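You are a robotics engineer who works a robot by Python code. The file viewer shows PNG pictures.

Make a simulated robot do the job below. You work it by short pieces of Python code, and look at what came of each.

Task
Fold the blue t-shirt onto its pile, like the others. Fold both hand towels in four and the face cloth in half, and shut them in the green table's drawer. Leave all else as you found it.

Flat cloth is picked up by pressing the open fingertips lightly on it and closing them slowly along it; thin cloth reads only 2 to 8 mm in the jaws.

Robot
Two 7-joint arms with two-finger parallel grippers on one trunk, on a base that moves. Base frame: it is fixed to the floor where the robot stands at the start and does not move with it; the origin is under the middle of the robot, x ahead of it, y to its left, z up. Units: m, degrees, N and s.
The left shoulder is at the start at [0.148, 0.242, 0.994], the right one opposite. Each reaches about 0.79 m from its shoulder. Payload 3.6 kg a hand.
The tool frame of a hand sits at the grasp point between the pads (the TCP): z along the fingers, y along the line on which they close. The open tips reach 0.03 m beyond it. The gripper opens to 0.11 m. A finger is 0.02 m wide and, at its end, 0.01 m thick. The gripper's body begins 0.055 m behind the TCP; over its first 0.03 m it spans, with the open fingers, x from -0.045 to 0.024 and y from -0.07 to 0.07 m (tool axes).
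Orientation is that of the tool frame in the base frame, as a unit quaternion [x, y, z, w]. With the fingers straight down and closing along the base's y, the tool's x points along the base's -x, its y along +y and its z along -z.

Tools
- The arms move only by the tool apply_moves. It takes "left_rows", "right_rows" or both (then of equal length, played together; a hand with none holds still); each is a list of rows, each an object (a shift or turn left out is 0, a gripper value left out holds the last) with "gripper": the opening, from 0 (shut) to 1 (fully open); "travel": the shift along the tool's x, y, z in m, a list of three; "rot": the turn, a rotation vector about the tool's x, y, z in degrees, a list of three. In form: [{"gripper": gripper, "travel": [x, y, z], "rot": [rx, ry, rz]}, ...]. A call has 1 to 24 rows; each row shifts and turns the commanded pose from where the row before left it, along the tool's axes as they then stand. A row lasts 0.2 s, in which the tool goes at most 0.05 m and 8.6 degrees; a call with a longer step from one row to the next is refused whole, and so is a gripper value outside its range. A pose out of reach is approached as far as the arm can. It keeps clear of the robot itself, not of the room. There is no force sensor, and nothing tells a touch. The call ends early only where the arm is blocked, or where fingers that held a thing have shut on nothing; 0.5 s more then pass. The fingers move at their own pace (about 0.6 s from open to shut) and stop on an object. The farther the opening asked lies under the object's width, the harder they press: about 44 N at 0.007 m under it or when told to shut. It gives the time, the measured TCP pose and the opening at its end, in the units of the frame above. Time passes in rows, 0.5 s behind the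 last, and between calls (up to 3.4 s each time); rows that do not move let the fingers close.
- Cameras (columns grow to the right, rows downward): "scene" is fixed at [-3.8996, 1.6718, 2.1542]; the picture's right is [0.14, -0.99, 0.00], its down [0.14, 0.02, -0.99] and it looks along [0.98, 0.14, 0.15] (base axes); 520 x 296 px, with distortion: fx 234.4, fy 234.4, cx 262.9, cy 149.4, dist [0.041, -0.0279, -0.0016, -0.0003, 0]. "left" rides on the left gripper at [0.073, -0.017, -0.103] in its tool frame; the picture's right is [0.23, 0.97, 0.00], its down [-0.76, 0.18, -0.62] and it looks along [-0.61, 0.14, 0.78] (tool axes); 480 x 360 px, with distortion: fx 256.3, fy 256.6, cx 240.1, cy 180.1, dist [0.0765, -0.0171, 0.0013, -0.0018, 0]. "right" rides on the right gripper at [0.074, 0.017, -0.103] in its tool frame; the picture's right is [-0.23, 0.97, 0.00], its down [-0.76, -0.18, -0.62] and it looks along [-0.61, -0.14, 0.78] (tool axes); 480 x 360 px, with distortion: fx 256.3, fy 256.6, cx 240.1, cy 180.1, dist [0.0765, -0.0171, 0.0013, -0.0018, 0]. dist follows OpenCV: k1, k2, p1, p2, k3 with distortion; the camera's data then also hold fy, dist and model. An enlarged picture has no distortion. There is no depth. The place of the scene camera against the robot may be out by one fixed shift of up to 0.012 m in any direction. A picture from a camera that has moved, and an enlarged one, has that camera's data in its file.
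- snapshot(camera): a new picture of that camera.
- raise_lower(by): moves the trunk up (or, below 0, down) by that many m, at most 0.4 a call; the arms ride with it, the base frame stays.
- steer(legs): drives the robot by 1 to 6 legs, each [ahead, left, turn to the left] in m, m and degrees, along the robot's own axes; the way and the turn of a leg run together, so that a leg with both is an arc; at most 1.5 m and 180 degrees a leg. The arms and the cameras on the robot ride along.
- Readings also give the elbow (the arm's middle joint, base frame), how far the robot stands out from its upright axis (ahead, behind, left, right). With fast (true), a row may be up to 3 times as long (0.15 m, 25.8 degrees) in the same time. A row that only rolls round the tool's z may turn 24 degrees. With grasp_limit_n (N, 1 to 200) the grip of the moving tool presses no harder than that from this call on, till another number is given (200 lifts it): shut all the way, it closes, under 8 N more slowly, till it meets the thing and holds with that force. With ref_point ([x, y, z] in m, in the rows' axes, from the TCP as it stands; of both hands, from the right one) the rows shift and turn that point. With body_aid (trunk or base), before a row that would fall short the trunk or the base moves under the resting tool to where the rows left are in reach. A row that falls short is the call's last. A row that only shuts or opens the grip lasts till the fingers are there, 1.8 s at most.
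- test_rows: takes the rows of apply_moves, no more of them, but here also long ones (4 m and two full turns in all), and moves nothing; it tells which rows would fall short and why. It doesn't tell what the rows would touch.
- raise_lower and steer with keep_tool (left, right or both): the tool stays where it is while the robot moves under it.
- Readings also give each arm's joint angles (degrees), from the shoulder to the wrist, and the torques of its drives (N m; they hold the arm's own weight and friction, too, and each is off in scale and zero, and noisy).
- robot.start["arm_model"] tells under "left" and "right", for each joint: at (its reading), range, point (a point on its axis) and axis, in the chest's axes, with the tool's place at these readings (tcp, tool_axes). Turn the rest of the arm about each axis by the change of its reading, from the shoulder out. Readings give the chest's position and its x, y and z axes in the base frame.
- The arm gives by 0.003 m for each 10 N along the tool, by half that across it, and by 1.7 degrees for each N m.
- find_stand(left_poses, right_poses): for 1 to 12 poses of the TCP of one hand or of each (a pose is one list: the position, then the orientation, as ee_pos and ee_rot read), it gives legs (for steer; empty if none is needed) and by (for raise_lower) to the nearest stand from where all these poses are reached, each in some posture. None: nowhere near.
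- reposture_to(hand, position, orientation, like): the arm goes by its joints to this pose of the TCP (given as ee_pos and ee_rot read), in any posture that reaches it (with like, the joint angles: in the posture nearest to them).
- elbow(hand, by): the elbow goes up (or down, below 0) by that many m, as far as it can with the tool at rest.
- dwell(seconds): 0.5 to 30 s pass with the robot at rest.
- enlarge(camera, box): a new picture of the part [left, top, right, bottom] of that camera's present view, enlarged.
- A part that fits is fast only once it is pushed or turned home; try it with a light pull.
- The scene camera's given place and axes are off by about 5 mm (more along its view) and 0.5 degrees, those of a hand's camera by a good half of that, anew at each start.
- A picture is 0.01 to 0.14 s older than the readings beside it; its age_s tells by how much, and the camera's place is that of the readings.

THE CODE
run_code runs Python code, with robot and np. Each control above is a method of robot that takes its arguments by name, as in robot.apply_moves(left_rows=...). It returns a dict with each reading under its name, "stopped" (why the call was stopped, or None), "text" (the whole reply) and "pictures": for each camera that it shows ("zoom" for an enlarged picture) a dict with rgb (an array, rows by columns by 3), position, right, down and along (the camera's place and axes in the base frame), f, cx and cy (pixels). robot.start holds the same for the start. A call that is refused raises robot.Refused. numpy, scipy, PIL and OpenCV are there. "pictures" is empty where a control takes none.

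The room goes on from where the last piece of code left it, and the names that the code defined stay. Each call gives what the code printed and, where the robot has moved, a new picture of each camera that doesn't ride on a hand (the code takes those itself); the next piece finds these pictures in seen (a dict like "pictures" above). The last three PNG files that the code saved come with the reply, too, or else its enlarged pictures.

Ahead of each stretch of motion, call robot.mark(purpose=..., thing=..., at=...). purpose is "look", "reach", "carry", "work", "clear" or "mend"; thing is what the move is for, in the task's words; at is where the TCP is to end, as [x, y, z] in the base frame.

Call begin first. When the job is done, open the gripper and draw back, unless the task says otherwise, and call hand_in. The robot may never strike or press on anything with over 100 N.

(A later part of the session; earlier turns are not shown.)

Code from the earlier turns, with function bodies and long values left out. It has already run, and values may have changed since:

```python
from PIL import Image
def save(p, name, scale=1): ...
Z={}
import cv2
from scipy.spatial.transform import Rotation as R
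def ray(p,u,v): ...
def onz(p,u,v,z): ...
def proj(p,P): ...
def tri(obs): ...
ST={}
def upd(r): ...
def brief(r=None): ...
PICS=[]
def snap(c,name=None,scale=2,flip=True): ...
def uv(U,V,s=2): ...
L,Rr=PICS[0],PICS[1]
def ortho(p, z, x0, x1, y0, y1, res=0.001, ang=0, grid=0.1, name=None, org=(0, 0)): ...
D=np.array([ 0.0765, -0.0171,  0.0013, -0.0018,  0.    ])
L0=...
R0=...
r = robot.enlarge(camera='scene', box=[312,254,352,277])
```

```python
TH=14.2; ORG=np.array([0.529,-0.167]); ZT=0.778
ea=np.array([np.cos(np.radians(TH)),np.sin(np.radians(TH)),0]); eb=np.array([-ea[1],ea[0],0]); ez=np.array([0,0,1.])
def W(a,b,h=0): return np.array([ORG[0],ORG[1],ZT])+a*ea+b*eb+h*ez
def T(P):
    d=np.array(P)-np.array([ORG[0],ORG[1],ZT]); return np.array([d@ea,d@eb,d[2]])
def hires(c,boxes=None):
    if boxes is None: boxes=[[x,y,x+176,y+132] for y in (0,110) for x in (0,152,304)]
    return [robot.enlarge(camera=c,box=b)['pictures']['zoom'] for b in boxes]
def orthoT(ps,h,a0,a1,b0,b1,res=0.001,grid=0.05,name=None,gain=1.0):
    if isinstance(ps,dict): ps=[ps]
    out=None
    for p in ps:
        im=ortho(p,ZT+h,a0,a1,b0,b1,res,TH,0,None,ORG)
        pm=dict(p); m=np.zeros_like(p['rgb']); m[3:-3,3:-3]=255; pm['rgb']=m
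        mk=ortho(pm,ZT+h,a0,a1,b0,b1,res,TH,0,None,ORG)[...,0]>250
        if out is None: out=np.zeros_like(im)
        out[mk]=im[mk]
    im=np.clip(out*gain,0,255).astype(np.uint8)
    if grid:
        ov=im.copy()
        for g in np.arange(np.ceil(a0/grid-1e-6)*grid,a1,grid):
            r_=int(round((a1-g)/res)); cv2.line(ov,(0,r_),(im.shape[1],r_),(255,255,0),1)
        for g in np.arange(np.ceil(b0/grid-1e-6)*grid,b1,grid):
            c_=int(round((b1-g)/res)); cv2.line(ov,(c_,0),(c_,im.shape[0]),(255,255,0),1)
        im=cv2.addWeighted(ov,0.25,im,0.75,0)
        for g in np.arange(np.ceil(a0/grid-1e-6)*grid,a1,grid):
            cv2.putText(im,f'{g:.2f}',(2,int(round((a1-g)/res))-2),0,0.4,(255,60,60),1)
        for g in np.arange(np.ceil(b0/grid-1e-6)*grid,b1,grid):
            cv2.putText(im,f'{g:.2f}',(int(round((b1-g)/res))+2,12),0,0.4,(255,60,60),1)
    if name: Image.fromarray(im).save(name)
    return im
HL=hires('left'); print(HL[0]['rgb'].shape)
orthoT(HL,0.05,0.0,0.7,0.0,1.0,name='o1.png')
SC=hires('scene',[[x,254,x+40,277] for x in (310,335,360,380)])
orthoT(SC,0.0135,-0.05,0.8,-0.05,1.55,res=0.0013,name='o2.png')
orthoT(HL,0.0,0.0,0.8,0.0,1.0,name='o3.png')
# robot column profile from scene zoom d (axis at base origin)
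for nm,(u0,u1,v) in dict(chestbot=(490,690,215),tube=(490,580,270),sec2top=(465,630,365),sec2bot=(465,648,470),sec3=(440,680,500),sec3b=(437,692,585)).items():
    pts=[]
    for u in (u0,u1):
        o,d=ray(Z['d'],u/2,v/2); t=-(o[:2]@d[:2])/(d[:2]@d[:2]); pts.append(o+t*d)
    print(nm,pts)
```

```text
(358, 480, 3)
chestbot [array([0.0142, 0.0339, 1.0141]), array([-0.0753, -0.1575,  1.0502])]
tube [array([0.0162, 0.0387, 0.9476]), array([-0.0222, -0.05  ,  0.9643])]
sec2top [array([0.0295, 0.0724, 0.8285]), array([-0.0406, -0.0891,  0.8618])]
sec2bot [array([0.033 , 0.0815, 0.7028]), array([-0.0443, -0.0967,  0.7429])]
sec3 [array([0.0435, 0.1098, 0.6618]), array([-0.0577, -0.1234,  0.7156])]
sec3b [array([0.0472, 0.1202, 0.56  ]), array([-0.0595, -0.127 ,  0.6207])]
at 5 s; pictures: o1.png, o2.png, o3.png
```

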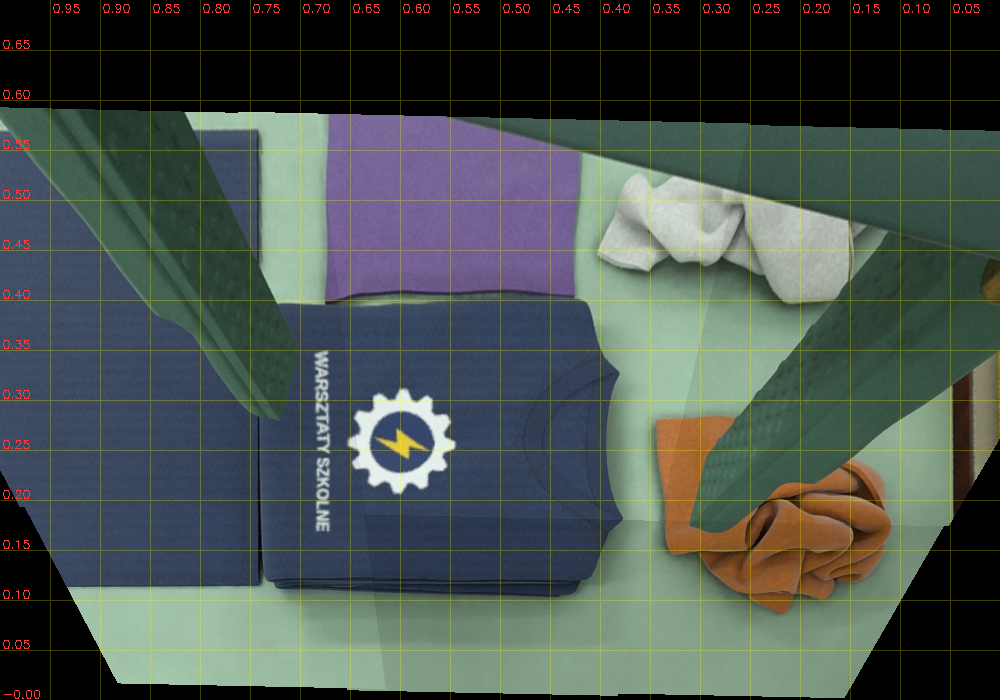

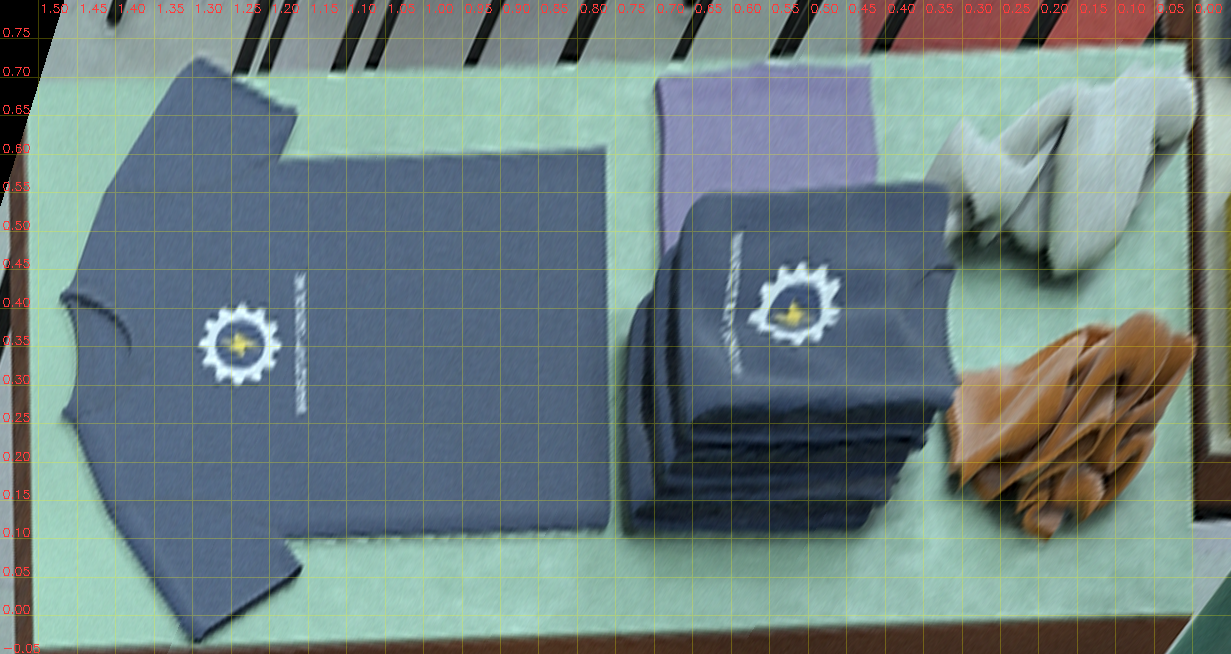

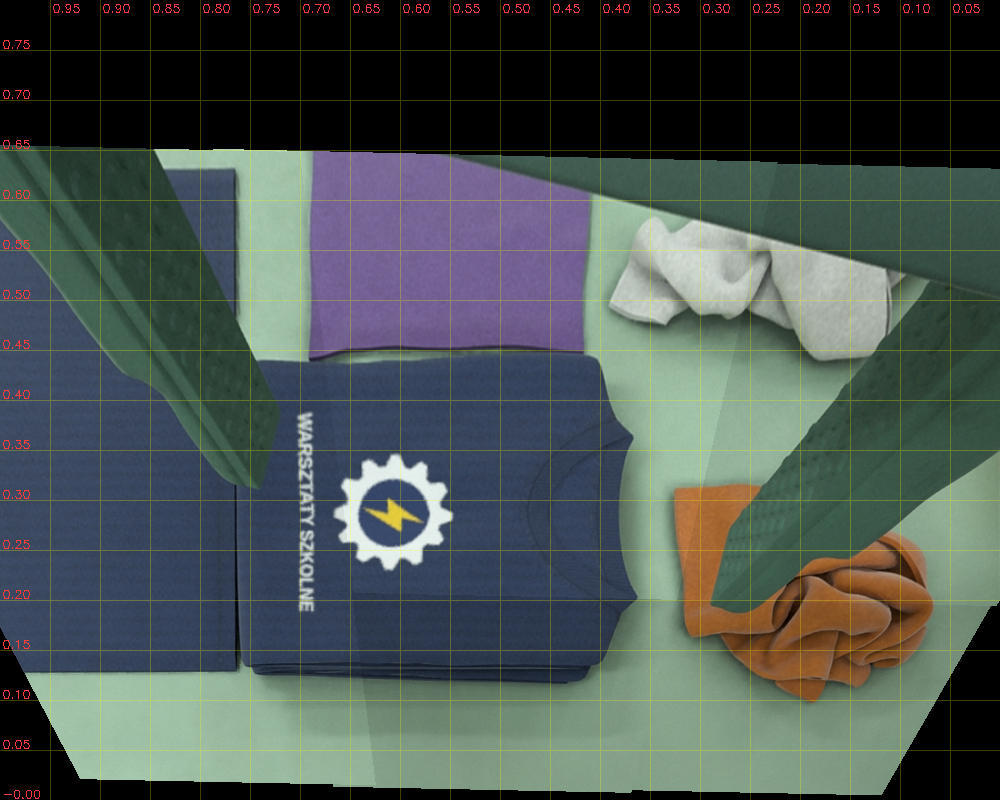

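```python
from scipy.optimize import least_squares
S0=SC[0]
def o2pt(c,r): return W(0.8-0.0013*r,1.55-0.0013*c,0.0135)
obs=[((1193,613),(0,0,0)),((35,648),(0,1.5,0)),((1186,44),(0.75,0,0)),((608,526),(0.127,0.764,0.003)),((605,148),(0.626,0.764,0.003))]
dirs=[(o2pt(*px)-S0['position'])/np.linalg.norm(o2pt(*px)-S0['position']) for px,_ in obs]
def res(x):
    Rm=R.from_rotvec(x[:3]); o=S0['position']+x[3:]
    out=[]
    for d,(_,w) in zip(dirs,obs):
        v=W(*w)-o; v/=np.linalg.norm(v); out+=list((Rm.apply(d)-v)*4.7/0.001)
    return np.array(out+list(x[3:]/0.008))
s=least_squares(res,np.zeros(6)); print(np.degrees(s.x[:3]),s.x[3:],np.abs(s.fun).max())
SCAL=s.x
def fixs(p):
    q=dict(p); Rm=R.from_rotvec(SCAL[:3]); q['position']=p['position']+SCAL[3:]
    for k in('right','down','along'): q[k]=Rm.apply(p[k])
    return q
def scene(box): return fixs(robot.enlarge(camera='scene',box=box)['pictures']['zoom'])
def scene_ortho(h=0.003,a0=-0.05,a1=0.8,b0=-0.05,b1=1.55,res=0.0013,name='o2.png'):
    ps=[scene([x,254,x+40,277]) for x in (310,335,360,380)]
    orthoT(ps,h,a0,a1,b0,b1,res=res,name=name); return ps
scene_ortho(0.003,-0.05,0.8,0.7,1.55,0.001)
AM=robot.start['arm_model']
def fk(h,q,full=False):
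    m=AM[h]; Rm=np.eye(3); t=np.zeros(3); pts=[]
    for i in range(7):
        p=np.array(m['point'][i]); ax=np.array(m['axis'][i]); ax/=np.linalg.norm(ax)
        pts.append(Rm@p+t)
        Ri=R.from_rotvec(ax*np.radians(q[i]-m['at'][i])).as_matrix()
        t=Rm@(p-Ri@p)+t; Rm=Rm@Ri
    P=Rm@np.array(m['tcp'])+t; A=Rm@np.array(m['tool_axes']).T
    return (P,A,pts) if full else (P,A)
C=np.array(ST['chest axes']).T; cp=np.array(ST['chest position'])
for h in('left','right'):
    P,A,pts=fk(h,ST[h+'_joint angles'],True); print(cp+C@P,R.from_matrix(C@A).as_quat(),ST[h+'_ee_pos'])
    print([round(float(np.linalg.norm(pts[i+1]-pts[i])),3) for i in range(6)],np.linalg.norm(pts[3]-pts[1]),np.linalg.norm(pts[5]-pts[3]),np.linalg.norm(P-pts[5]))
def ori(yaw,tilt=0,tdir=0):
    """fingers down; yaw: turn about z from 'camera toward robot (-a), closing along b'; tilt: fingers lean toward table-direction tdir (0=+a, 90=+b)"""
    R0_=R.from_matrix(np.array([-ea,eb,-ez]).T)
    d=np.cos(np.radians(tdir))*ea+np.sin(np.radians(tdir))*eb
    return R.from_rotvec(np.cross(-ez,d)*np.radians(tilt))*R.from_rotvec(ez*np.radians(yaw))*R0_
def pose(P,Rm): return [float(x) for x in P]+[float(x) for x in Rm.as_quat()]
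Lp=[pose(W(0.238,1.41,0.03),ori(-90)),pose(W(0.08,1.41,0.56),ori(-90)),pose(W(0.5,1.41,0.04),ori(-90,20))]
Rp=[pose(W(0.238,0.79,0.03),ori(90)),pose(W(0.08,0.79,0.56),ori(90)),pose(W(0.5,0.79,0.04),ori(90,20))]
r=robot.find_stand(left_poses=Lp,right_poses=Rp); print(r)
```

```text
[ 0.5364 -0.0218 -0.271 ] [-0.0164  0.0193  0.0083] 2.9598557712837037
[0.4514 0.3458 1.2131] [ 0.0017  1.      0.0016 -0.004 ] [0.4516, 0.3459, 1.2121]
[0.068, 0.094, 0.22, 0.097, 0.196, 0.055] 0.31330722199564925 0.28943998378089303 0.18996020330757524
[ 0.4641 -0.0478  1.2137] [-0.0001  1.     -0.0023 -0.0001] [0.4642, -0.0473, 1.2133]
[0.068, 0.094, 0.22, 0.097, 0.196, 0.055] 0.3134179233832365 0.2894880101760919 0.18998687084688404
{'stopped': None, 'text': 'legs: [[0.15, 0.825, 0.0]]\nby: -0.3', 'legs': [[0.15, 0.825, 0.0]], 'by': -0.3, 'pictures': {}}
at 5 s; pictures: scene, o2.png
```

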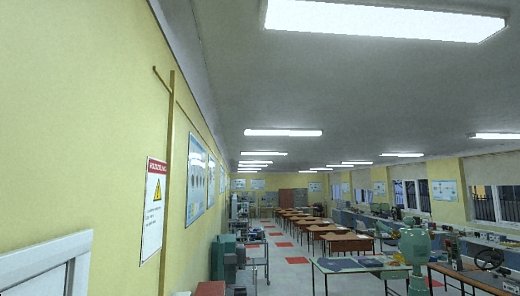

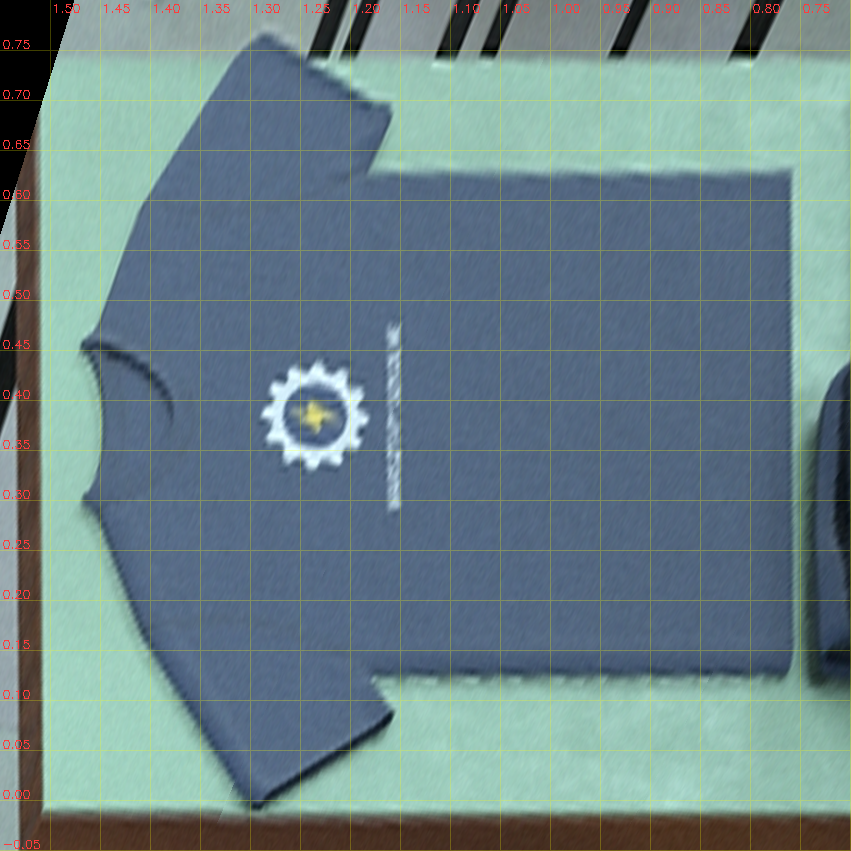

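```python
def base_T():
    x,y,hd=ST['robot x, y, heading']; t=T([x,y,ZT]); return np.array([t[0],t[1],hd-TH])
def leg_to(a,b,hd=0):
    x,y,h0=ST['robot x, y, heading']; d=W(a,b)[:2]-np.array([x,y])
    c,s=np.cos(np.radians(h0)),np.sin(np.radians(h0)); d=np.array([c*d[0]+s*d[1],-s*d[0]+c*d[1]])
    th=np.radians(hd+TH-h0)
    if abs(th)>1e-4:
        V=np.array([[np.sin(th),-(1-np.cos(th))],[1-np.cos(th),np.sin(th)]])/th; d=np.linalg.solve(V,d)
    return [float(d[0]),float(d[1]),float(np.degrees(th))]
print(base_T()); leg=leg_to(-0.38,1.10); print(leg)
robot.mark(purpose='reach',thing='blue t-shirt',at=[float(x) for x in W(0.238,1.41,0.03)])
r=upd(robot.steer(legs=[leg])); brief(); print(base_T())
HL=hires('left'); HR=hires('right')
orthoT(HL,0.003,-0.05,0.7,0.7,1.6,name='o1.png'); orthoT(HR,0.003,-0.05,0.7,0.5,1.5,name='o2.png')
```

```text
[ -0.4672   0.2954 -14.3   ]
[-0.013652834537461852, 0.811266128197226, 14.299999999999999]
t 10.9 stopped None
left [0.2259, 1.2251, 1.2129] [-0.132, 0.991, 0.0, -0.005] w 0.1101 elbow [-0.018, 1.2482, 1.555] q [-44.0, 140.2, 21.1, 98.2, 142.3, -65.1, 43.9]
right [0.3421, 0.8491, 1.2141] [-0.135, 0.991, -0.003, 0.0] w 0.1101 elbow [0.28, 0.5729, 1.4619] q [104.4, 15.2, -107.6, 86.5, -103.9, 92.4, -139.9]
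base [-0.1208, 0.7705, 15.2] trunk [-0.515, 0.248] chest [-0.1095, 0.7741, 1.4013] [0.964, 0.265, -0.0236] out [0.52, 0.28, 0.51, 0.36]
[-0.4     1.0683  1.    ]
at 11 s; pictures: scene, o1.png, o2.png
```

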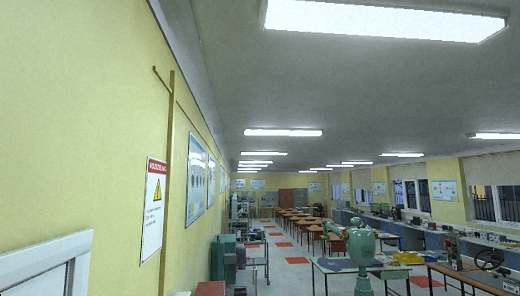

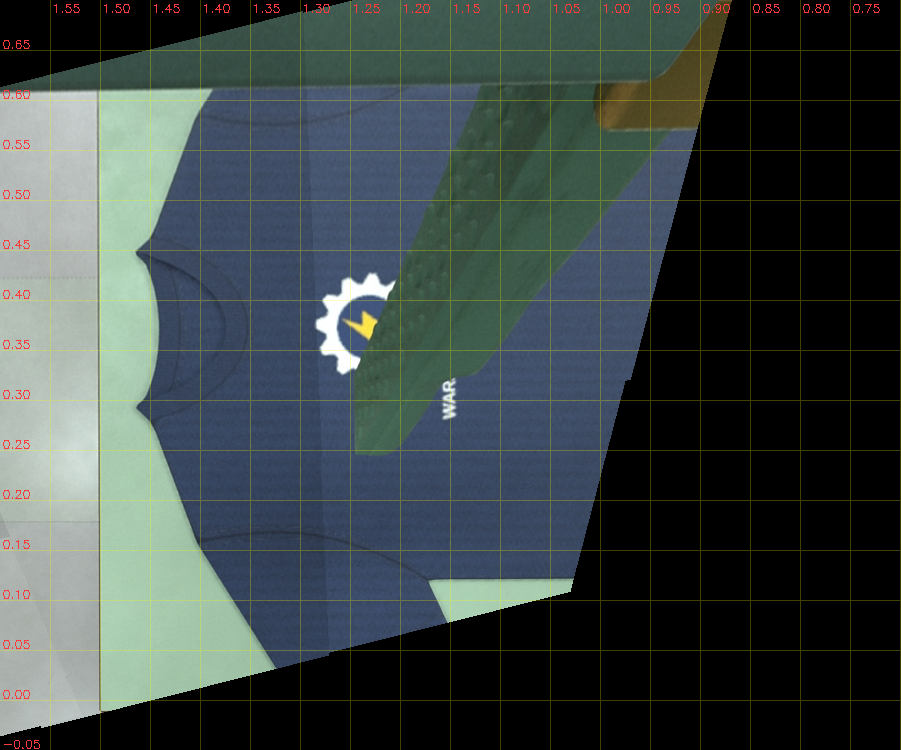

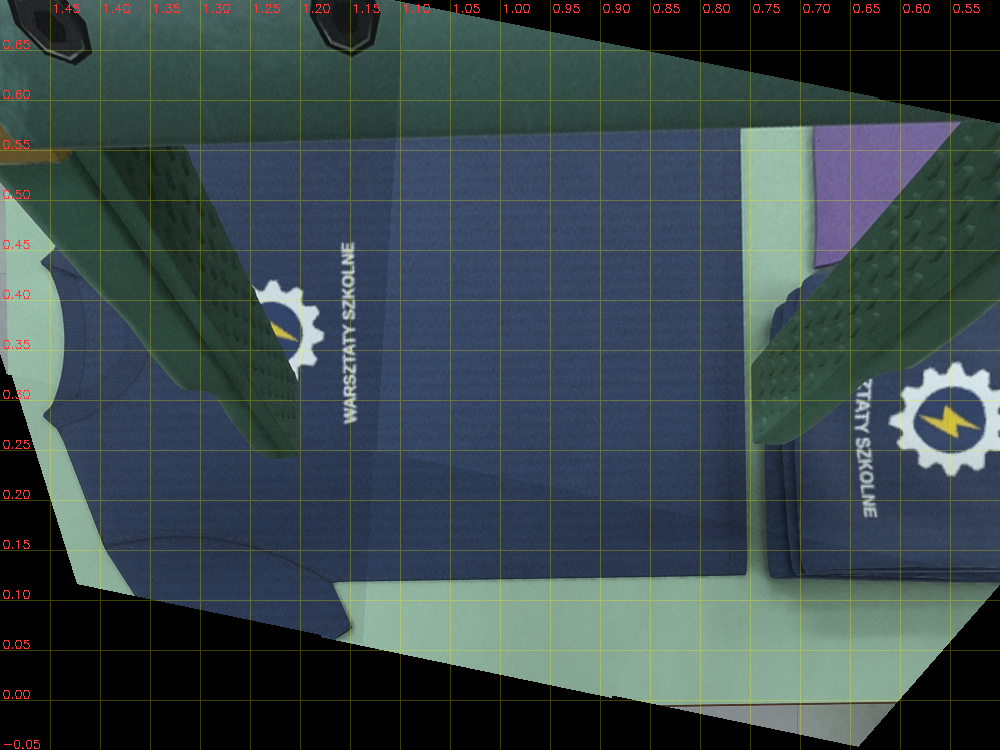

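```python
def chest_at(z,base=None):
    x,y,hd=base if base is not None else ST['robot x, y, heading']
    pit=np.radians(np.clip(21.06-(z-1.001)*49.25,0,40))
    Rb=R.from_euler('z',hd,degrees=True); C=(Rb*R.from_euler('y',pit)).as_matrix()
    return np.array([x,y,0])+Rb.apply([0.361*np.sin(pit),0,0])+[0,0,z],C
def chest_now(): return np.array(ST['chest position']),np.array(ST['chest axes']).T
def baseW(a,b,hd=0): p=W(a,b); return [p[0],p[1],hd+TH]
LIM=np.array(AM['left']['range'],float)
_AX={h:np.array([np.array(a)/np.linalg.norm(a) for a in AM[h]['axis']]) for h in AM}
def rod(ax,t):
    K=np.array([[0,-ax[2],ax[1]],[ax[2],0,-ax[0]],[-ax[1],ax[0],0]]); return np.eye(3)+np.sin(t)*K+(1-np.cos(t))*K@K
def fkj(h,q):
    m=AM[h]; Rm=np.eye(3); t=np.zeros(3); pts=[];axs=[]
    for i in range(7):
        p=np.array(m['point'][i]); ax=_AX[h][i]
        pts.append(Rm@p+t); axs.append(Rm@ax)
        Ri=rod(ax,np.radians(q[i]-m['at'][i])); t=Rm@(p-Ri@p)+t; Rm=Rm@Ri
    P=Rm@np.array(m['tcp'])+t; A=Rm@np.array(m['tool_axes']).T
    pts=np.array(pts);axs=np.array(axs)
    return P,A,pts,np.vstack([np.cross(axs,P-pts).T,axs.T*0.25])
def ik(h,P,Rm,q0,ch,it=60,null=0.0):
    cp,C=ch; Pd=C.T@(np.array(P)-cp); Ad=C.T@Rm.as_matrix(); q=np.array(q0,float)
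    for k in range(it):
        p,A,pts,J=fkj(h,q); e=np.r_[Pd-p,0.25*R.from_matrix(Ad@A.T).as_rotvec()]
        if np.linalg.norm(e)<2e-4 and (null==0 or k>8): break
        act=np.ones(7)
        for _ in range(2):
            Jw=J*act; Ji=Jw.T@np.linalg.inv(Jw@Jw.T+1e-4*np.eye(6)); dq=np.degrees(Ji@e)
            if null:
                x=(q-LIM.mean(1))/((LIM[:,1]-LIM[:,0])/2); dq+=(np.eye(7)-Ji@Jw)@(-null*x**5*act)
            hit=((q+dq<LIM[:,0]+2)&(dq<0))|((q+dq>LIM[:,1]-2)&(dq>0))
            if not hit.any(): break
            act[hit]=0
        dq*=min(1,15/max(np.abs(dq).max(),1e-9)); q=np.clip(q+dq,LIM[:,0]+2,LIM[:,1]-2)
    p,A,pts,J=fkj(h,q); e=np.r_[Pd-p,0.25*R.from_matrix(Ad@A.T).as_rotvec()]
    return q,float(np.linalg.norm(e)),cp+C@pts[3]
def sols(h,P,Rm,ch,n=40,seed=0):
    rng=np.random.default_rng(seed); out=[]
    for i in range(n):
        q,e,el=ik(h,P,Rm,rng.uniform(LIM[:,0]*0.8,LIM[:,1]*0.8),ch,null=4)
        if e<1e-3 and not any(np.abs(q-o[0]).max()<25 for o in out): out.append((q,el))
    return out
def follow(h,q,path,ch,null=3):
    res=[]
    for i in range(len(path)-1):
        (P0,R0_),(P1,R1_)=path[i][:2],path[i+1][:2]
        rv=(R1_*R0_.inv()).as_rotvec(); n=int(max(np.linalg.norm(P1-P0)/0.05,np.degrees(np.linalg.norm(rv))/10,1))+1; em=0
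        c=path[i+1][2] if len(path[i+1])>2 else ch
        for t in np.linspace(0,1,n+1)[1:]:
            q,e,el=ik(h,P0+(P1-P0)*t,R.from_rotvec(rv*t)*R0_,q,c,null=null); em=max(em,e)
        res.append((round(em,3),q.round(0),T(el).round(2)))
    return res
for zc in (1.1,1.17):
  ch=chest_at(zc); print('chest z',zc)
  for h,b,yw in (('left',1.41,-90),('right',0.78,90)):
    path=[(W(0.231,b,0.03),ori(yw)),(W(0.2,b,0.3),ori(yw,10)),(W(0.05,b,0.56),ori(yw,45)),(W(-0.03,b,0.5),ori(yw,30)),(W(0.1,b,0.3),ori(yw,15)),(W(0.28,b,0.15),ori(yw,20))]
    for q,el in sols(h,*path[0],ch,n=25):
        f=follow(h,q,path,ch); print(h,q.round(0),T(el).round(2),[x[0] for x in f],f[2][1])
```

```text
chest z 1.1
left [  76.  -15.   51.   66.   -4. -128.  -81.] [-0.01  1.26  0.18] [0.008, 0.048, 0.096, 0.099, 0.05] [ 151.  -21.   65.   99.  -27. -162.  -93.]
left [  82.   39.  -63.   66. -148.  112.   75.] [-0.05  1.49  0.22] [0.0, 0.0, 0.0, 0.0, 0.0] [ 168.   66.  -86.  109. -131.  155.   73.]
left [  71.   32.  -39.   66.   96. -128.  -29.] [-0.05  1.46  0.18] [0.0, 0.0, 0.049, 0.023, 0.0] [ 163.   70.  -85.  115.  159. -136.    9.]
left [-64. 145.  49.  66. -86.  73.  91.] [-0.02  1.48  0.34] [0.0, 0.0, 0.0, 0.0, 0.0] [ 28. 122.  42. 109. -94. 119.  87.]
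left [ 116.   35. -131.   66.  -87.   73.   91.] [-0.02  1.48  0.34] [0.0, 0.0, 0.0, 0.0, 0.0] [ 168.   66.  -86.  109. -131.  155.   73.]
left [ 66.  -3.  24.  66.  99. 146.   8.] [-0.03  1.31  0.14] [0.009, 0.048, 0.068, 0.104, 0.091] [153. -21.  67. 102.  -6. 162. -73.]
left [118. -13. 137.  66.  38.  67.  32.] [0.02 1.27 0.36] [0.0, 0.095, 0.099, 0.104, 0.091] [153. -21.  67. 102.  -6. 162. -73.]
right [-64. 145.  51.  72. -90.  73. 100.] [-0.01  0.67  0.35] [0.0, 0.0, 0.0, 0.0, 0.0] [ 24. 126.  49. 112. -91. 119.  97.]
right [  67.  -14.   34.   72.   20. -143.  -61.] [-0.02  0.89  0.14] [0.043, 0.088, 0.131, 0.134, 0.09] [ 158.  -20.   72.   93.  -32. -162.  -88.]
right [  82.   39.  -66.   72. -147.  112.   84.] [-0.03  0.66  0.22] [0.0, 0.0, 0.0, 0.0, 0.0] [ 168.   61.  -84.  112. -125.  152.   86.]
right [  69.   30.  -38.   72.   98. -132.  -19.] [-0.04  0.69  0.17] [0.0, 0.0, 0.047, 0.022, 0.0] [ 166.   64.  -86.  118.  161. -133.   17.]
right [ 118.   34. -133.   72.  -86.   70.  100.] [-0.    0.68  0.35] [0.0, 0.0, 0.0, 0.0, 0.0] [ 168.   61.  -84.  112. -125.  152.   86.]
right [ 67. -13.  33.  72.  88. 143.   7.] [-0.02  0.89  0.14] [0.039, 0.085, 0.109, 0.133, 0.096] [155. -21.  67. 104.  -9. 162. -73.]
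right [121. -17. 139.  72.  40.  65.  35.] [0.02 0.91 0.37] [0.0, 0.113, 0.14, 0.128, 0.019] [168. -21. 106.  90.   5. 130. -19.]
chest z 1.17
left [  69.   -7.   44.   48.   -1. -113.  -79.] [-0.04  1.3   0.23] [0.0, 0.061, 0.103, 0.104, 0.03] [ 133.  -21.   60.  113.  -18. -162. -102.]
left [  77.   31.  -70.   49. -140.   97.   75.] [-0.05  1.45  0.28] [0.0, 0.0, 0.0, 0.0, 0.0] [ 151.   73.  -80.  121. -125.  141.   87.]
left [  65.   22.  -30.   48.   74. -114.  -48.] [-0.06  1.42  0.23] [0.0, 0.0, 0.0, 0.0, 0.0] [ 160.   73.  -91.  121.  162. -136.   12.]
left [ 100.   28. -128.   49.  -82.   70.   84.] [-0.02  1.44  0.36] [0.0, 0.0, 0.0, 0.0, 0.0] [ 152.   73.  -82.  121. -124.  140.   87.]
left [ 64.  -1.  26.  48. 119. 119.  30.] [-0.05  1.32  0.21] [0.0, 0.06, 0.104, 0.105, 0.081] [136. -21.  64. 115.   2. 162. -81.]
left [102.  -7. 137.  49.  36.  66.  40.] [0.01 1.3  0.37] [0.0, 0.068, 0.082, 0.072, 0.0] [168. -21. 106. 108.  22. 110. -25.]
left [  96.   30. -118.   48.  128.  -75.  -54.] [-0.03  1.45  0.34] [0.0, 0.0, 0.0, 0.0, 0.0] [ 162.   73.  -93.  121.  161. -135.   10.]
right [  75.   31.  -68.   56. -144.  100.   82.] [-0.04  0.69  0.27] [0.0, 0.0, 0.0, 0.0, 0.0] [ 152.   67.  -80.  125. -121.  139.   99.]
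right [  62.   -8.   31.   56.   13. -122.  -68.] [-0.05  0.86  0.2 ] [0.023, 0.102, 0.136, 0.137, 0.057] [ 135.  -20.   60.  114.  -21. -162. -103.]
right [  59.   15.  -16.   56.   65. -124.  -41.] [-0.06  0.76  0.2 ] [0.0, 0.0, 0.0, 0.0, 0.0] [ 165.   68.  -95.  125.  162. -131.   18.]
right [  66.   26.  -43.   56.   84. -112.  -36.] [-0.05  0.72  0.23] [0.0, 0.0, 0.0, 0.0, 0.0] [ 165.   68.  -95.  125.  162. -131.   18.]
right [ 102.   27. -130.   56.  -83.   67.   94.] [-0.01  0.71  0.37] [0.0, 0.0, 0.0, 0.0, 0.0] [ 153.   67.  -81.  125. -120.  138.  100.]
right [ 59.   0.  13.  56. 126. 127.  35.] [-0.05  0.82  0.19] [0.02, 0.092, 0.171, 0.148, 0.02] [ 75.  52. -15. 141. 162. 162.  67.]
right [105. -12. 139.  56.  39.  62.  43.] [0.01 0.88 0.38] [0.0, 0.189, 0.205, 0.181, 0.019] [161. -21. 102.  65. -15. 157. -24.]
at 11 s; pictures: none, as the robot has not moved
```

```python
from scipy.interpolate import PchipInterpolator
from scipy.spatial.transform import Slerp
CMD={}; GR={'left':1.0,'right':1.0}
def meas(h): return np.array(ST[h+'_ee_pos']),R.from_quat(ST[h+'_ee_rot'])
def sync(hs=('left','right')):
    for h in hs: CMD[h]=meas(h)
def mkrows(wp,step=0.04,rstep=7.5,smooth=True,ease=True,minrows=1):
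    hs=list(wp); n=len(wp[hs[0]])
    pts={h:[(CMD[h][0],CMD[h][1],GR[h])] for h in hs}
    for h in hs:
        for w in wp[h]:
            pv=pts[h][-1]; w=list(w)+[None]*(3-len(w))
            pts[h].append((pv[0] if w[0] is None else np.array(w[0],float),pv[1] if w[1] is None else w[1],pv[2] if w[2] is None else w[2]))
    s=[0]
    for i in range(n):
        c=max(max(np.linalg.norm(pts[h][i+1][0]-pts[h][i][0])/step,np.degrees((pts[h][i+1][1]*pts[h][i][1].inv()).magnitude())/rstep) for h in hs)
        s.append(s[-1]+max(c,0.3))
    s=np.array(s); N=max(int(np.ceil(s[-1]+(1 if ease and s[-1]>2 else 0))),minrows)
    while True:
        v=np.ones(N)
        if ease and N>3: v[0]=v[-1]=0.5
        ts=np.r_[0,np.cumsum(v)]/v.sum()*s[-1]; ts[-1]=s[-1]
        rows={};ok=True
        for h in hs:
            P=np.array([p[0] for p in pts[h]])
            Ps=PchipInterpolator(s,P)(ts) if smooth and n>1 else np.stack([np.interp(ts,s,P[:,k]) for k in range(3)],1)
            Rs=Slerp(s,R.concatenate([p[1] for p in pts[h]]))(ts); g=np.interp(ts,s,[p[2] for p in pts[h]])
            rr=[]
            for k in range(N):
                tr=Rs[k].inv().apply(Ps[k+1]-Ps[k]); ro=np.degrees((Rs[k].inv()*Rs[k+1]).as_rotvec())
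                if np.linalg.norm(tr)>0.0495 or np.linalg.norm(ro)>8.5: ok=False
                rr.append(dict(gripper=float(np.clip(g[k+1],0,1)),travel=[float(x) for x in tr],rot=[float(x) for x in ro]))
            rows[h]=rr
        if ok: return rows,{h:pts[h][-1] for h in hs}
        N+=1
def show():
    for h in('left','right'):
        P,Rm=meas(h); c=CMD.get(h,(P,Rm))
        print(f" {h}: T={T(P)} cmd-meas={(T(c[0])-T(P))*1000} mm, rot err {np.degrees((c[1]*Rm.inv()).magnitude()):.1f} w={ST[h+'_grip_width']} q={ST[h+'_joint angles']} tq={ST[h+'_joint torques'][:4]}")
    print(' t',ST['time'],'base',base_T(),'chest',ST['chest position'][2])
def go(left=None,right=None,test=False,quiet=False,extra=0,kw={},**k):
    wp={h:w for h,w in(('left',left),('right',right)) if w is not None}
    rows,end=mkrows(wp,**k)
    for h in rows: rows[h]+= [dict(travel=[0,0,0]) for _ in range(extra)]
    N=len(next(iter(rows.values())))
    if test:
        if N>24:
            kk=dict(k); rows2={}
            m=int(np.ceil(N/24))
            for h in rows:
                rows2[h]=[]
                for i in range(0,N,m):
                    Rm=R.identity(); t=np.zeros(3)
                    for rw in rows[h][i:i+m]:
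                        t=t+Rm.apply(rw['travel']); Rm=Rm*R.from_rotvec(np.radians(rw.get('rot',[0,0,0])))
                    rows2[h].append(dict(travel=[float(x) for x in t],rot=[float(x) for x in np.degrees(Rm.as_rotvec())]))
            rows=rows2
        print(N,'rows:',robot.test_rows(**{h+'_rows':rows[h] for h in rows})['text']); return
    nc=int(np.ceil(N/24)); per=int(np.ceil(N/nc))
    for i in range(0,N,per):
        r=upd(robot.apply_moves(**{h+'_rows':rows[h][i:i+per] for h in rows},**kw))
        head=r['text'].split('time:')[0].strip()
        if head: print('NOTE',head)
        if r['stopped']:
            print('STOPPED',r['stopped']); sync(list(rows))
            for h in rows: GR[h]=rows[h][min(i+per,N-extra)-1]['gripper']
            show(); return False
    for h in rows: CMD[h]=end[h][:2]; GR[h]=end[h][2]
    if not quiet: show()
    return True
def fl(P): return [float(x) for x in P]
def repost(h,P,Rm,like):
    r=upd(robot.reposture_to(hand=h,position=fl(P),orientation=fl(Rm.as_quat()),like=fl(like))); CMD[h]=(np.array(P),Rm); print(r['stopped'],r['text'].split('time:')[0])
robot.mark(purpose='reach',thing='blue t-shirt',at=fl(W(0.231,1.412,0.03)))
upd(robot.raise_lower(by=-0.23)); sync(); brief()
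repost('left',W(0.225,1.412,0.17),ori(-90),[110,30,-125,60,-85,75,84])
robot.mark(purpose='reach',thing='blue t-shirt',at=fl(W(0.231,0.78,0.03)))
repost('right',W(0.225,0.785,0.17),ori(90),[110,30,-125,60,-85,75,94])
show()
snap('left',flip=False);snap('right',flip=False)
```

```text
t 14.3 stopped None
left [0.226, 1.2246, 0.9834] [-0.133, 0.991, 0.0, -0.004] w 0.1101 elbow [-0.007, 1.2681, 1.3388] q [-27.3, 136.7, 15.0, 110.9, 136.5, -61.5, 48.5]
right [0.3426, 0.849, 0.9844] [-0.134, 0.991, -0.002, 0.0] w 0.1101 elbow [0.3251, 0.5689, 1.2451] q [115.5, 18.1, -108.7, 99.4, -102.8, 89.1, -129.3]
base [-0.1208, 0.7703, 15.2] trunk [-0.285, 0.478] chest [-0.0613, 0.7865, 1.1721] [0.9516, 0.2616, -0.1615] out [0.52, 0.28, 0.53, 0.37]
None 
None 
 left: T=[0.2249 1.4114 0.1694] cmd-meas=[0.1124 0.6431 0.6   ] mm, rot err 0.3 w=0.1101 q=[112.0, 31.4, -126.8, 55.7, -87.9, 86.0, 80.0] tq=[24.0, -1.5, 4.97, -4.51]
 right: T=[0.225  0.7851 0.17  ] cmd-meas=[ 0.0347 -0.1029  0.    ] mm, rot err 0.2 w=0.1101 q=[113.7, 31.3, -126.4, 63.4, -89.2, 84.3, 90.5] tq=[16.25, -0.61, 7.49, -2.42]
 t 25.0 base [-0.4     1.0681  1.    ] chest 1.1714
pic 2 left [0.3653 1.3241 1.0503]
pic 3 right [0.5562 0.5728 1.0503]
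at 25 s; pictures: scene, left.png, right.png
```

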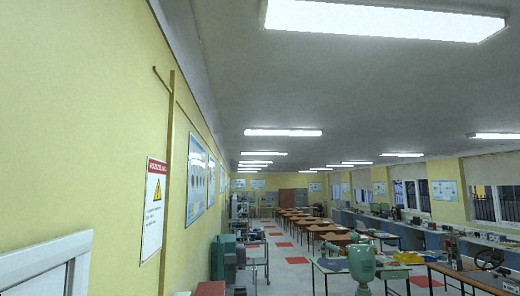

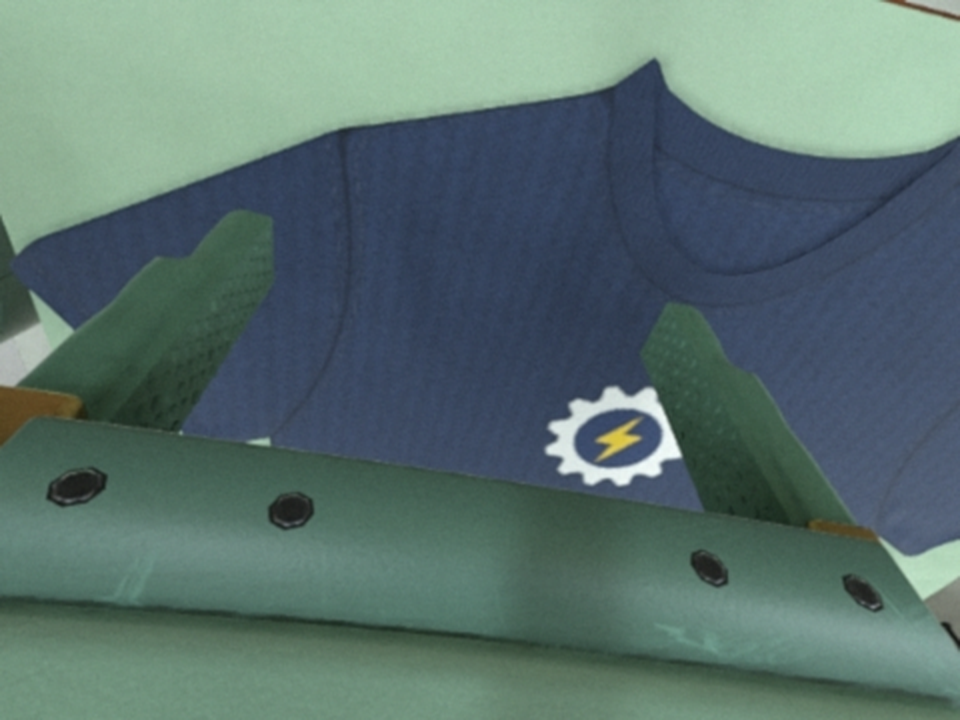

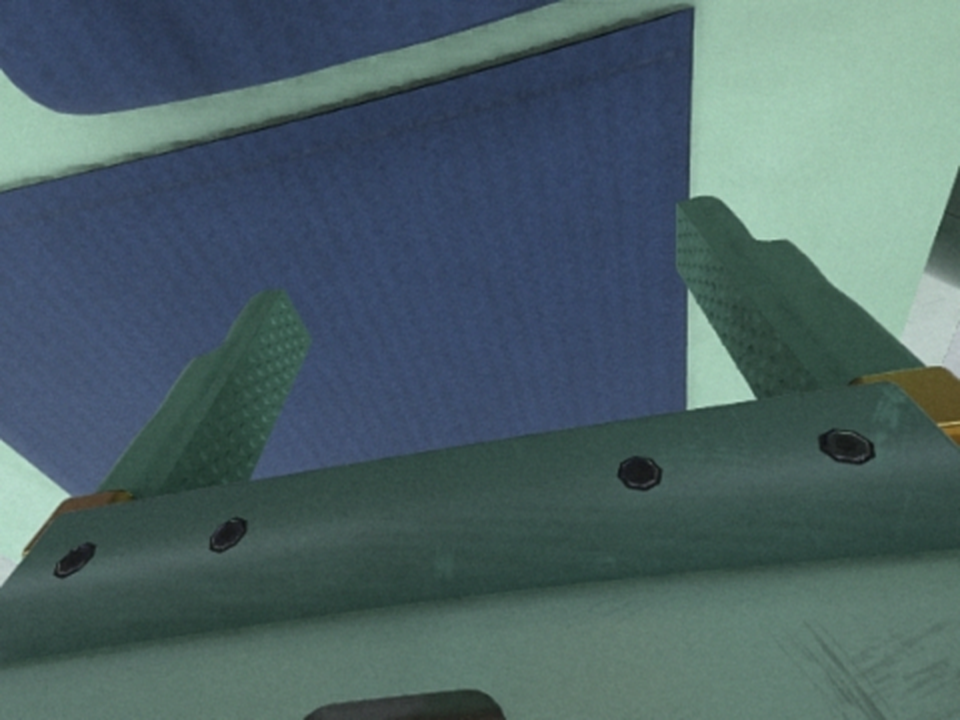

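```python
def chest_at(z,base=None):
    x,y,hd=base if base is not None else ST['robot x, y, heading']
    pit=np.radians(float(PchipInterpolator([0.9,1.001,1.172,1.401,1.7],[31,21.06,9.3,1.36,0])(z)))
    Rb=R.from_euler('z',hd,degrees=True); C=(Rb*R.from_euler('y',pit)).as_matrix()
    return np.array([x,y,0])+Rb.apply([0.365*np.sin(pit),0,0])+[0,0,z],C
def u2(U,V): return (U/2-0.25,V/2-0.25)
pl,pr=PICS[2],PICS[3]
for h in (0,0.005):
    print(h,[T(onz(pl,*u2(*p),ZT+h)) for p in[(656,59),(345,128),(480,108),(610,89)]],[T(onz(pr,*u2(*p),ZT+h)) for p in[(693,7),(400,89),(2,192)]])
def ray_to(p,P): return (p,*proj(p,P)[0])
print(T(tri([(pl,*u2(656,59)),ray_to(HL[0],W(0.293,1.464,0.003))])[0]))
print(T(tri([(pr,*u2(693,7)),ray_to(HR[0],W(0.126,0.754,0.003))])[0]))
orthoT(pl,0.003,0.0,0.6,1.1,1.55,res=0.0008,name='o1.png');orthoT(pr,0.003,0.0,0.6,0.65,1.1,res=0.0008,name='o2.png')
```

```text
0 [array([0.2944, 1.4617, 0.    ]), array([0.1581, 1.4009, 0.    ]), array([0.2207, 1.425 , 0.    ]), array([0.2787, 1.4462, 0.    ])] [array([0.1237, 0.7535, 0.    ]), array([0.2562, 0.754 , 0.    ]), array([0.4703, 0.7583, 0.    ])]
0.005 [array([0.2928, 1.4622, 0.005 ]), array([0.159 , 1.4025, 0.005 ]), array([0.2205, 1.4261, 0.005 ]), array([0.2774, 1.4469, 0.005 ])] [array([0.1252, 0.7527, 0.005 ]), array([0.2553, 0.7532, 0.005 ]), array([0.4655, 0.7574, 0.005 ])]
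[0.2919 1.463  0.0059]
[0.1254 0.7535 0.0033]
at 25 s; pictures: o1.png, o2.png
```

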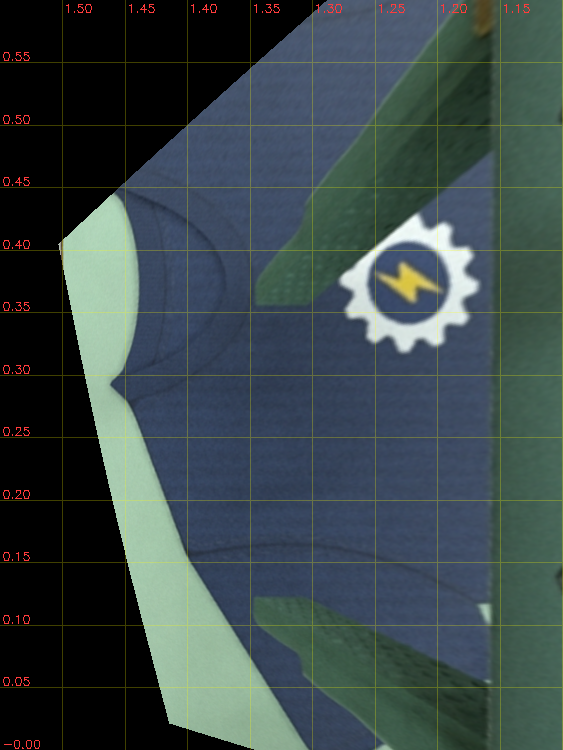

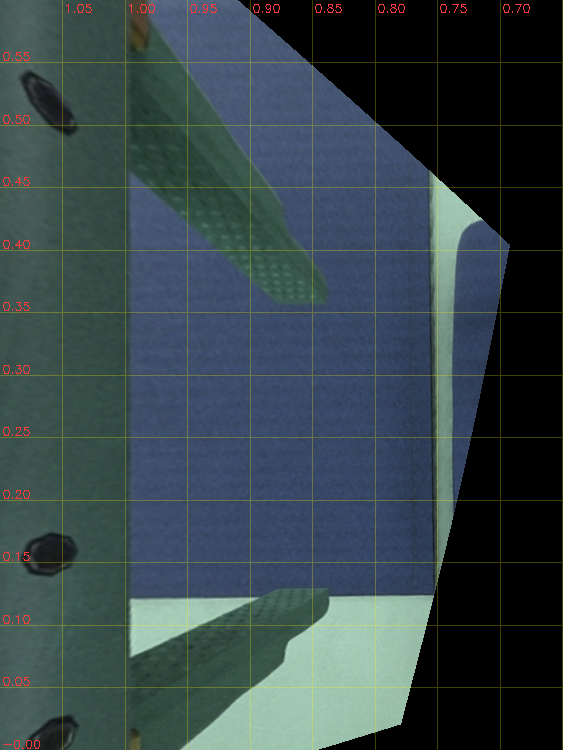

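```python
oL,oR=ori(-90),ori(90)
go(left=[(W(0.232,1.404,0.07),oL,0.5),(W(0.232,1.404,0.040),oL,0.5)],right=[(W(0.234,0.778,0.07),oR,0.5),(W(0.234,0.778,0.040),oR,0.5)],step=0.03)
go(left=[(W(0.232,1.404,0.031),)],right=[(W(0.234,0.778,0.031),)],minrows=2)
snap('left',flip=False);snap('right',flip=False)
```

```text
left: T=[0.2323 1.404  0.0407] cmd-meas=[-0.3125 -0.0111 -0.7   ] mm, rot err 0.3 w=0.055 q=[93.5, 24.1, -122.8, 39.1, -85.6, 75.7, 78.0] tq=[24.43, -0.37, 3.85, -4.17]
 right: T=[0.2343 0.7783 0.0401] cmd-meas=[-0.2835 -0.3095 -0.1   ] mm, rot err 0.2 w=0.055 q=[95.3, 25.4, -123.4, 47.0, -87.6, 73.8, 87.4] tq=[17.13, 0.56, 6.27, -1.89]
 t 27.3 base [-0.4     1.0681  1.    ] chest 1.1714
 left: T=[0.2323 1.404  0.0356] cmd-meas=[-0.3125 -0.0111 -4.6   ] mm, rot err 0.6 w=0.055 q=[92.5, 23.6, -122.5, 37.7, -85.3, 75.2, 77.5] tq=[18.55, -0.47, 2.45, -3.27]
 right: T=[0.234  0.7782 0.0314] cmd-meas=[-0.0406 -0.1647 -0.4   ] mm, rot err 0.4 w=0.055 q=[93.8, 24.5, -123.0, 44.9, -87.3, 73.4, 86.5] tq=[17.12, 1.41, 5.54, -2.3]
 t 28.8 base [-0.4     1.0681  1.    ] chest 1.1715
pic 4 left [0.3735 1.319  0.9162]
pic 5 right [0.5671 0.5687 0.9119]
at 29 s; pictures: scene, left.png, right.png
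```

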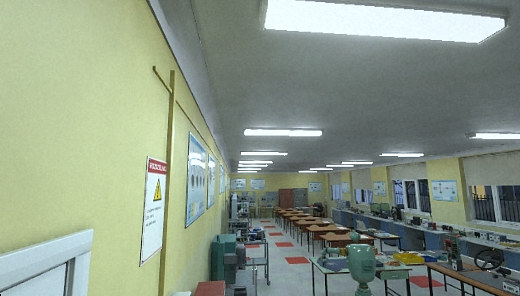

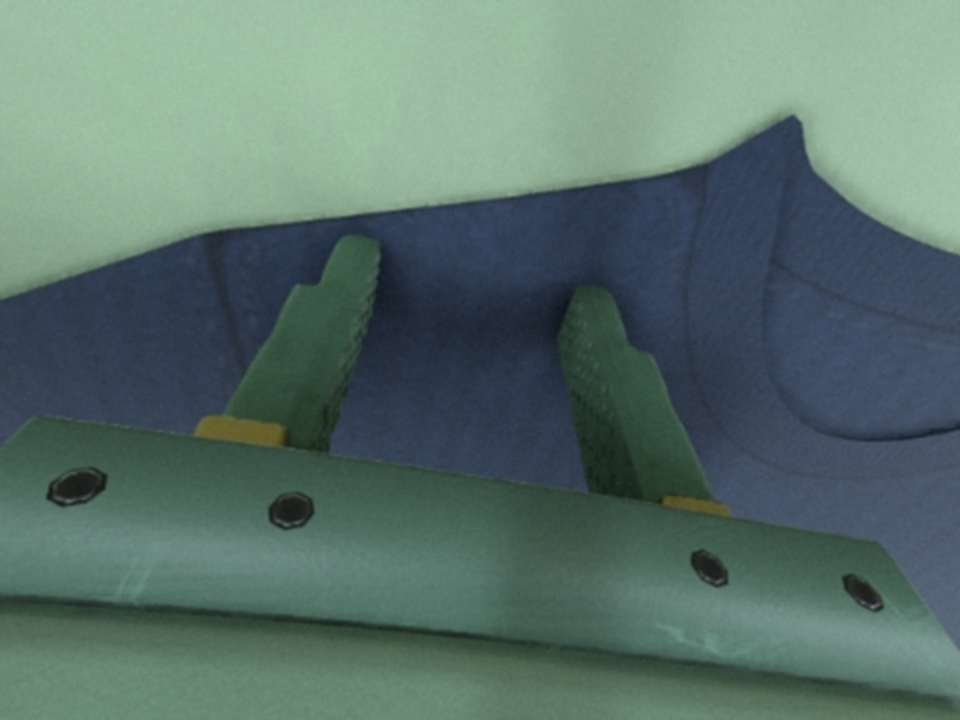

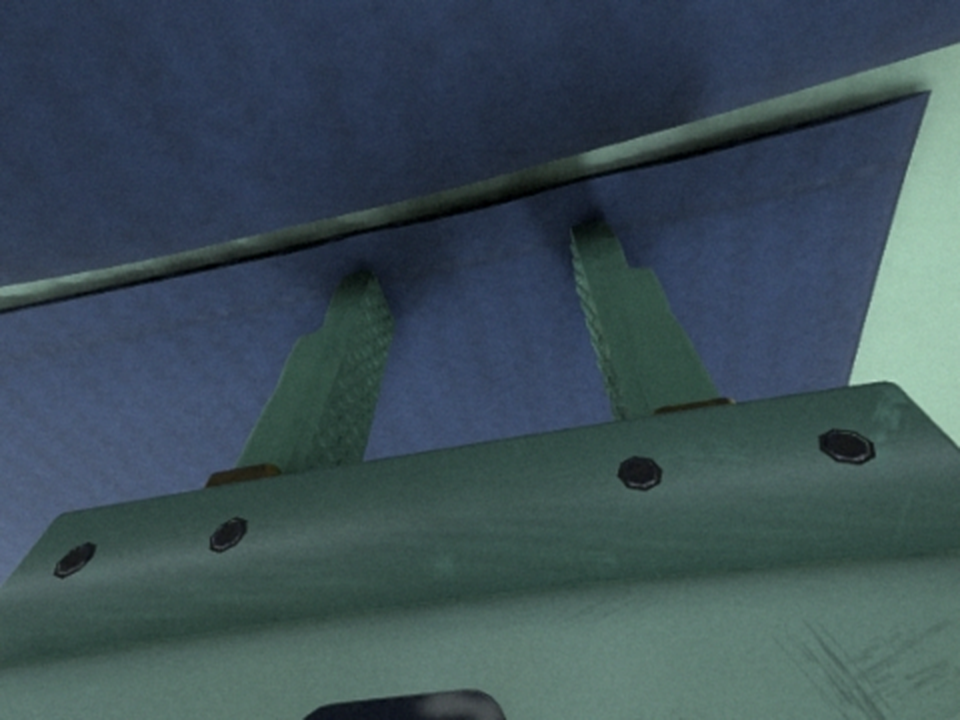

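```python
go(left=[(W(0.232,1.404,0.032),)],right=[(W(0.234,0.778,0.027),)],minrows=1)
```

```text
left: T=[0.2321 1.4042 0.0357] cmd-meas=[-0.1432 -0.1571 -3.7   ] mm, rot err 0.5 w=0.055 q=[92.5, 23.5, -122.5, 37.6, -85.3, 75.2, 77.4] tq=[19.52, -0.25, 2.32, -3.49]
 right: T=[0.234  0.7782 0.0308] cmd-meas=[-0.0406 -0.1647 -3.8   ] mm, rot err 0.2 w=0.055 q=[93.6, 24.4, -123.0, 44.6, -87.3, 73.3, 86.4] tq=[13.25, 0.44, 4.52, -1.8]
 t 29.3 base [-0.4     1.0681  1.    ] chest 1.1716
at 29 s; pictures: scene
```

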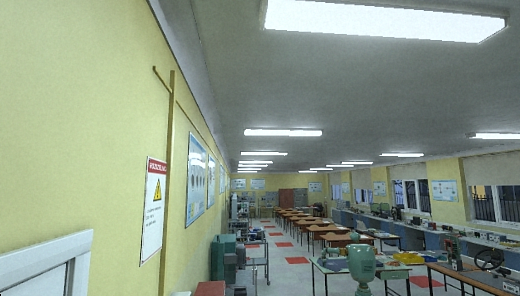

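```python
def grip(left=None,right=None,n=8,extra=1):
    wp={h:[(None,None,g)] for h,g in(('left',left),('right',right)) if g is not None}
    return go(**wp,minrows=n,ease=False,extra=extra)
def zoomh(c,box=[130,60,370,240],name=None):
    p=robot.enlarge(camera=c,box=box)['pictures']['zoom']; save(p,name or c+'.png',2); return p
grip(0,0)
zoomh('left');zoomh('right')
```

```text
left: T=[0.2324 1.4041 0.0359] cmd-meas=[-0.434  -0.0835 -3.9   ] mm, rot err 0.5 w=0.0066 q=[92.5, 23.4, -122.5, 37.3, -85.3, 75.4, 77.2] tq=[19.9, 0.01, 2.41, -3.17]
 right: T=[0.2344 0.7785 0.0308] cmd-meas=[-0.4295 -0.4789 -3.8   ] mm, rot err 0.2 w=0.0042 q=[93.6, 24.6, -122.8, 44.9, -87.2, 73.1, 86.8] tq=[13.0, 1.43, 3.9, -1.44]
 t 37.6 base [-0.4     1.0681  1.    ] chest 1.1715
at 38 s; pictures: scene, left.png, right.png
```

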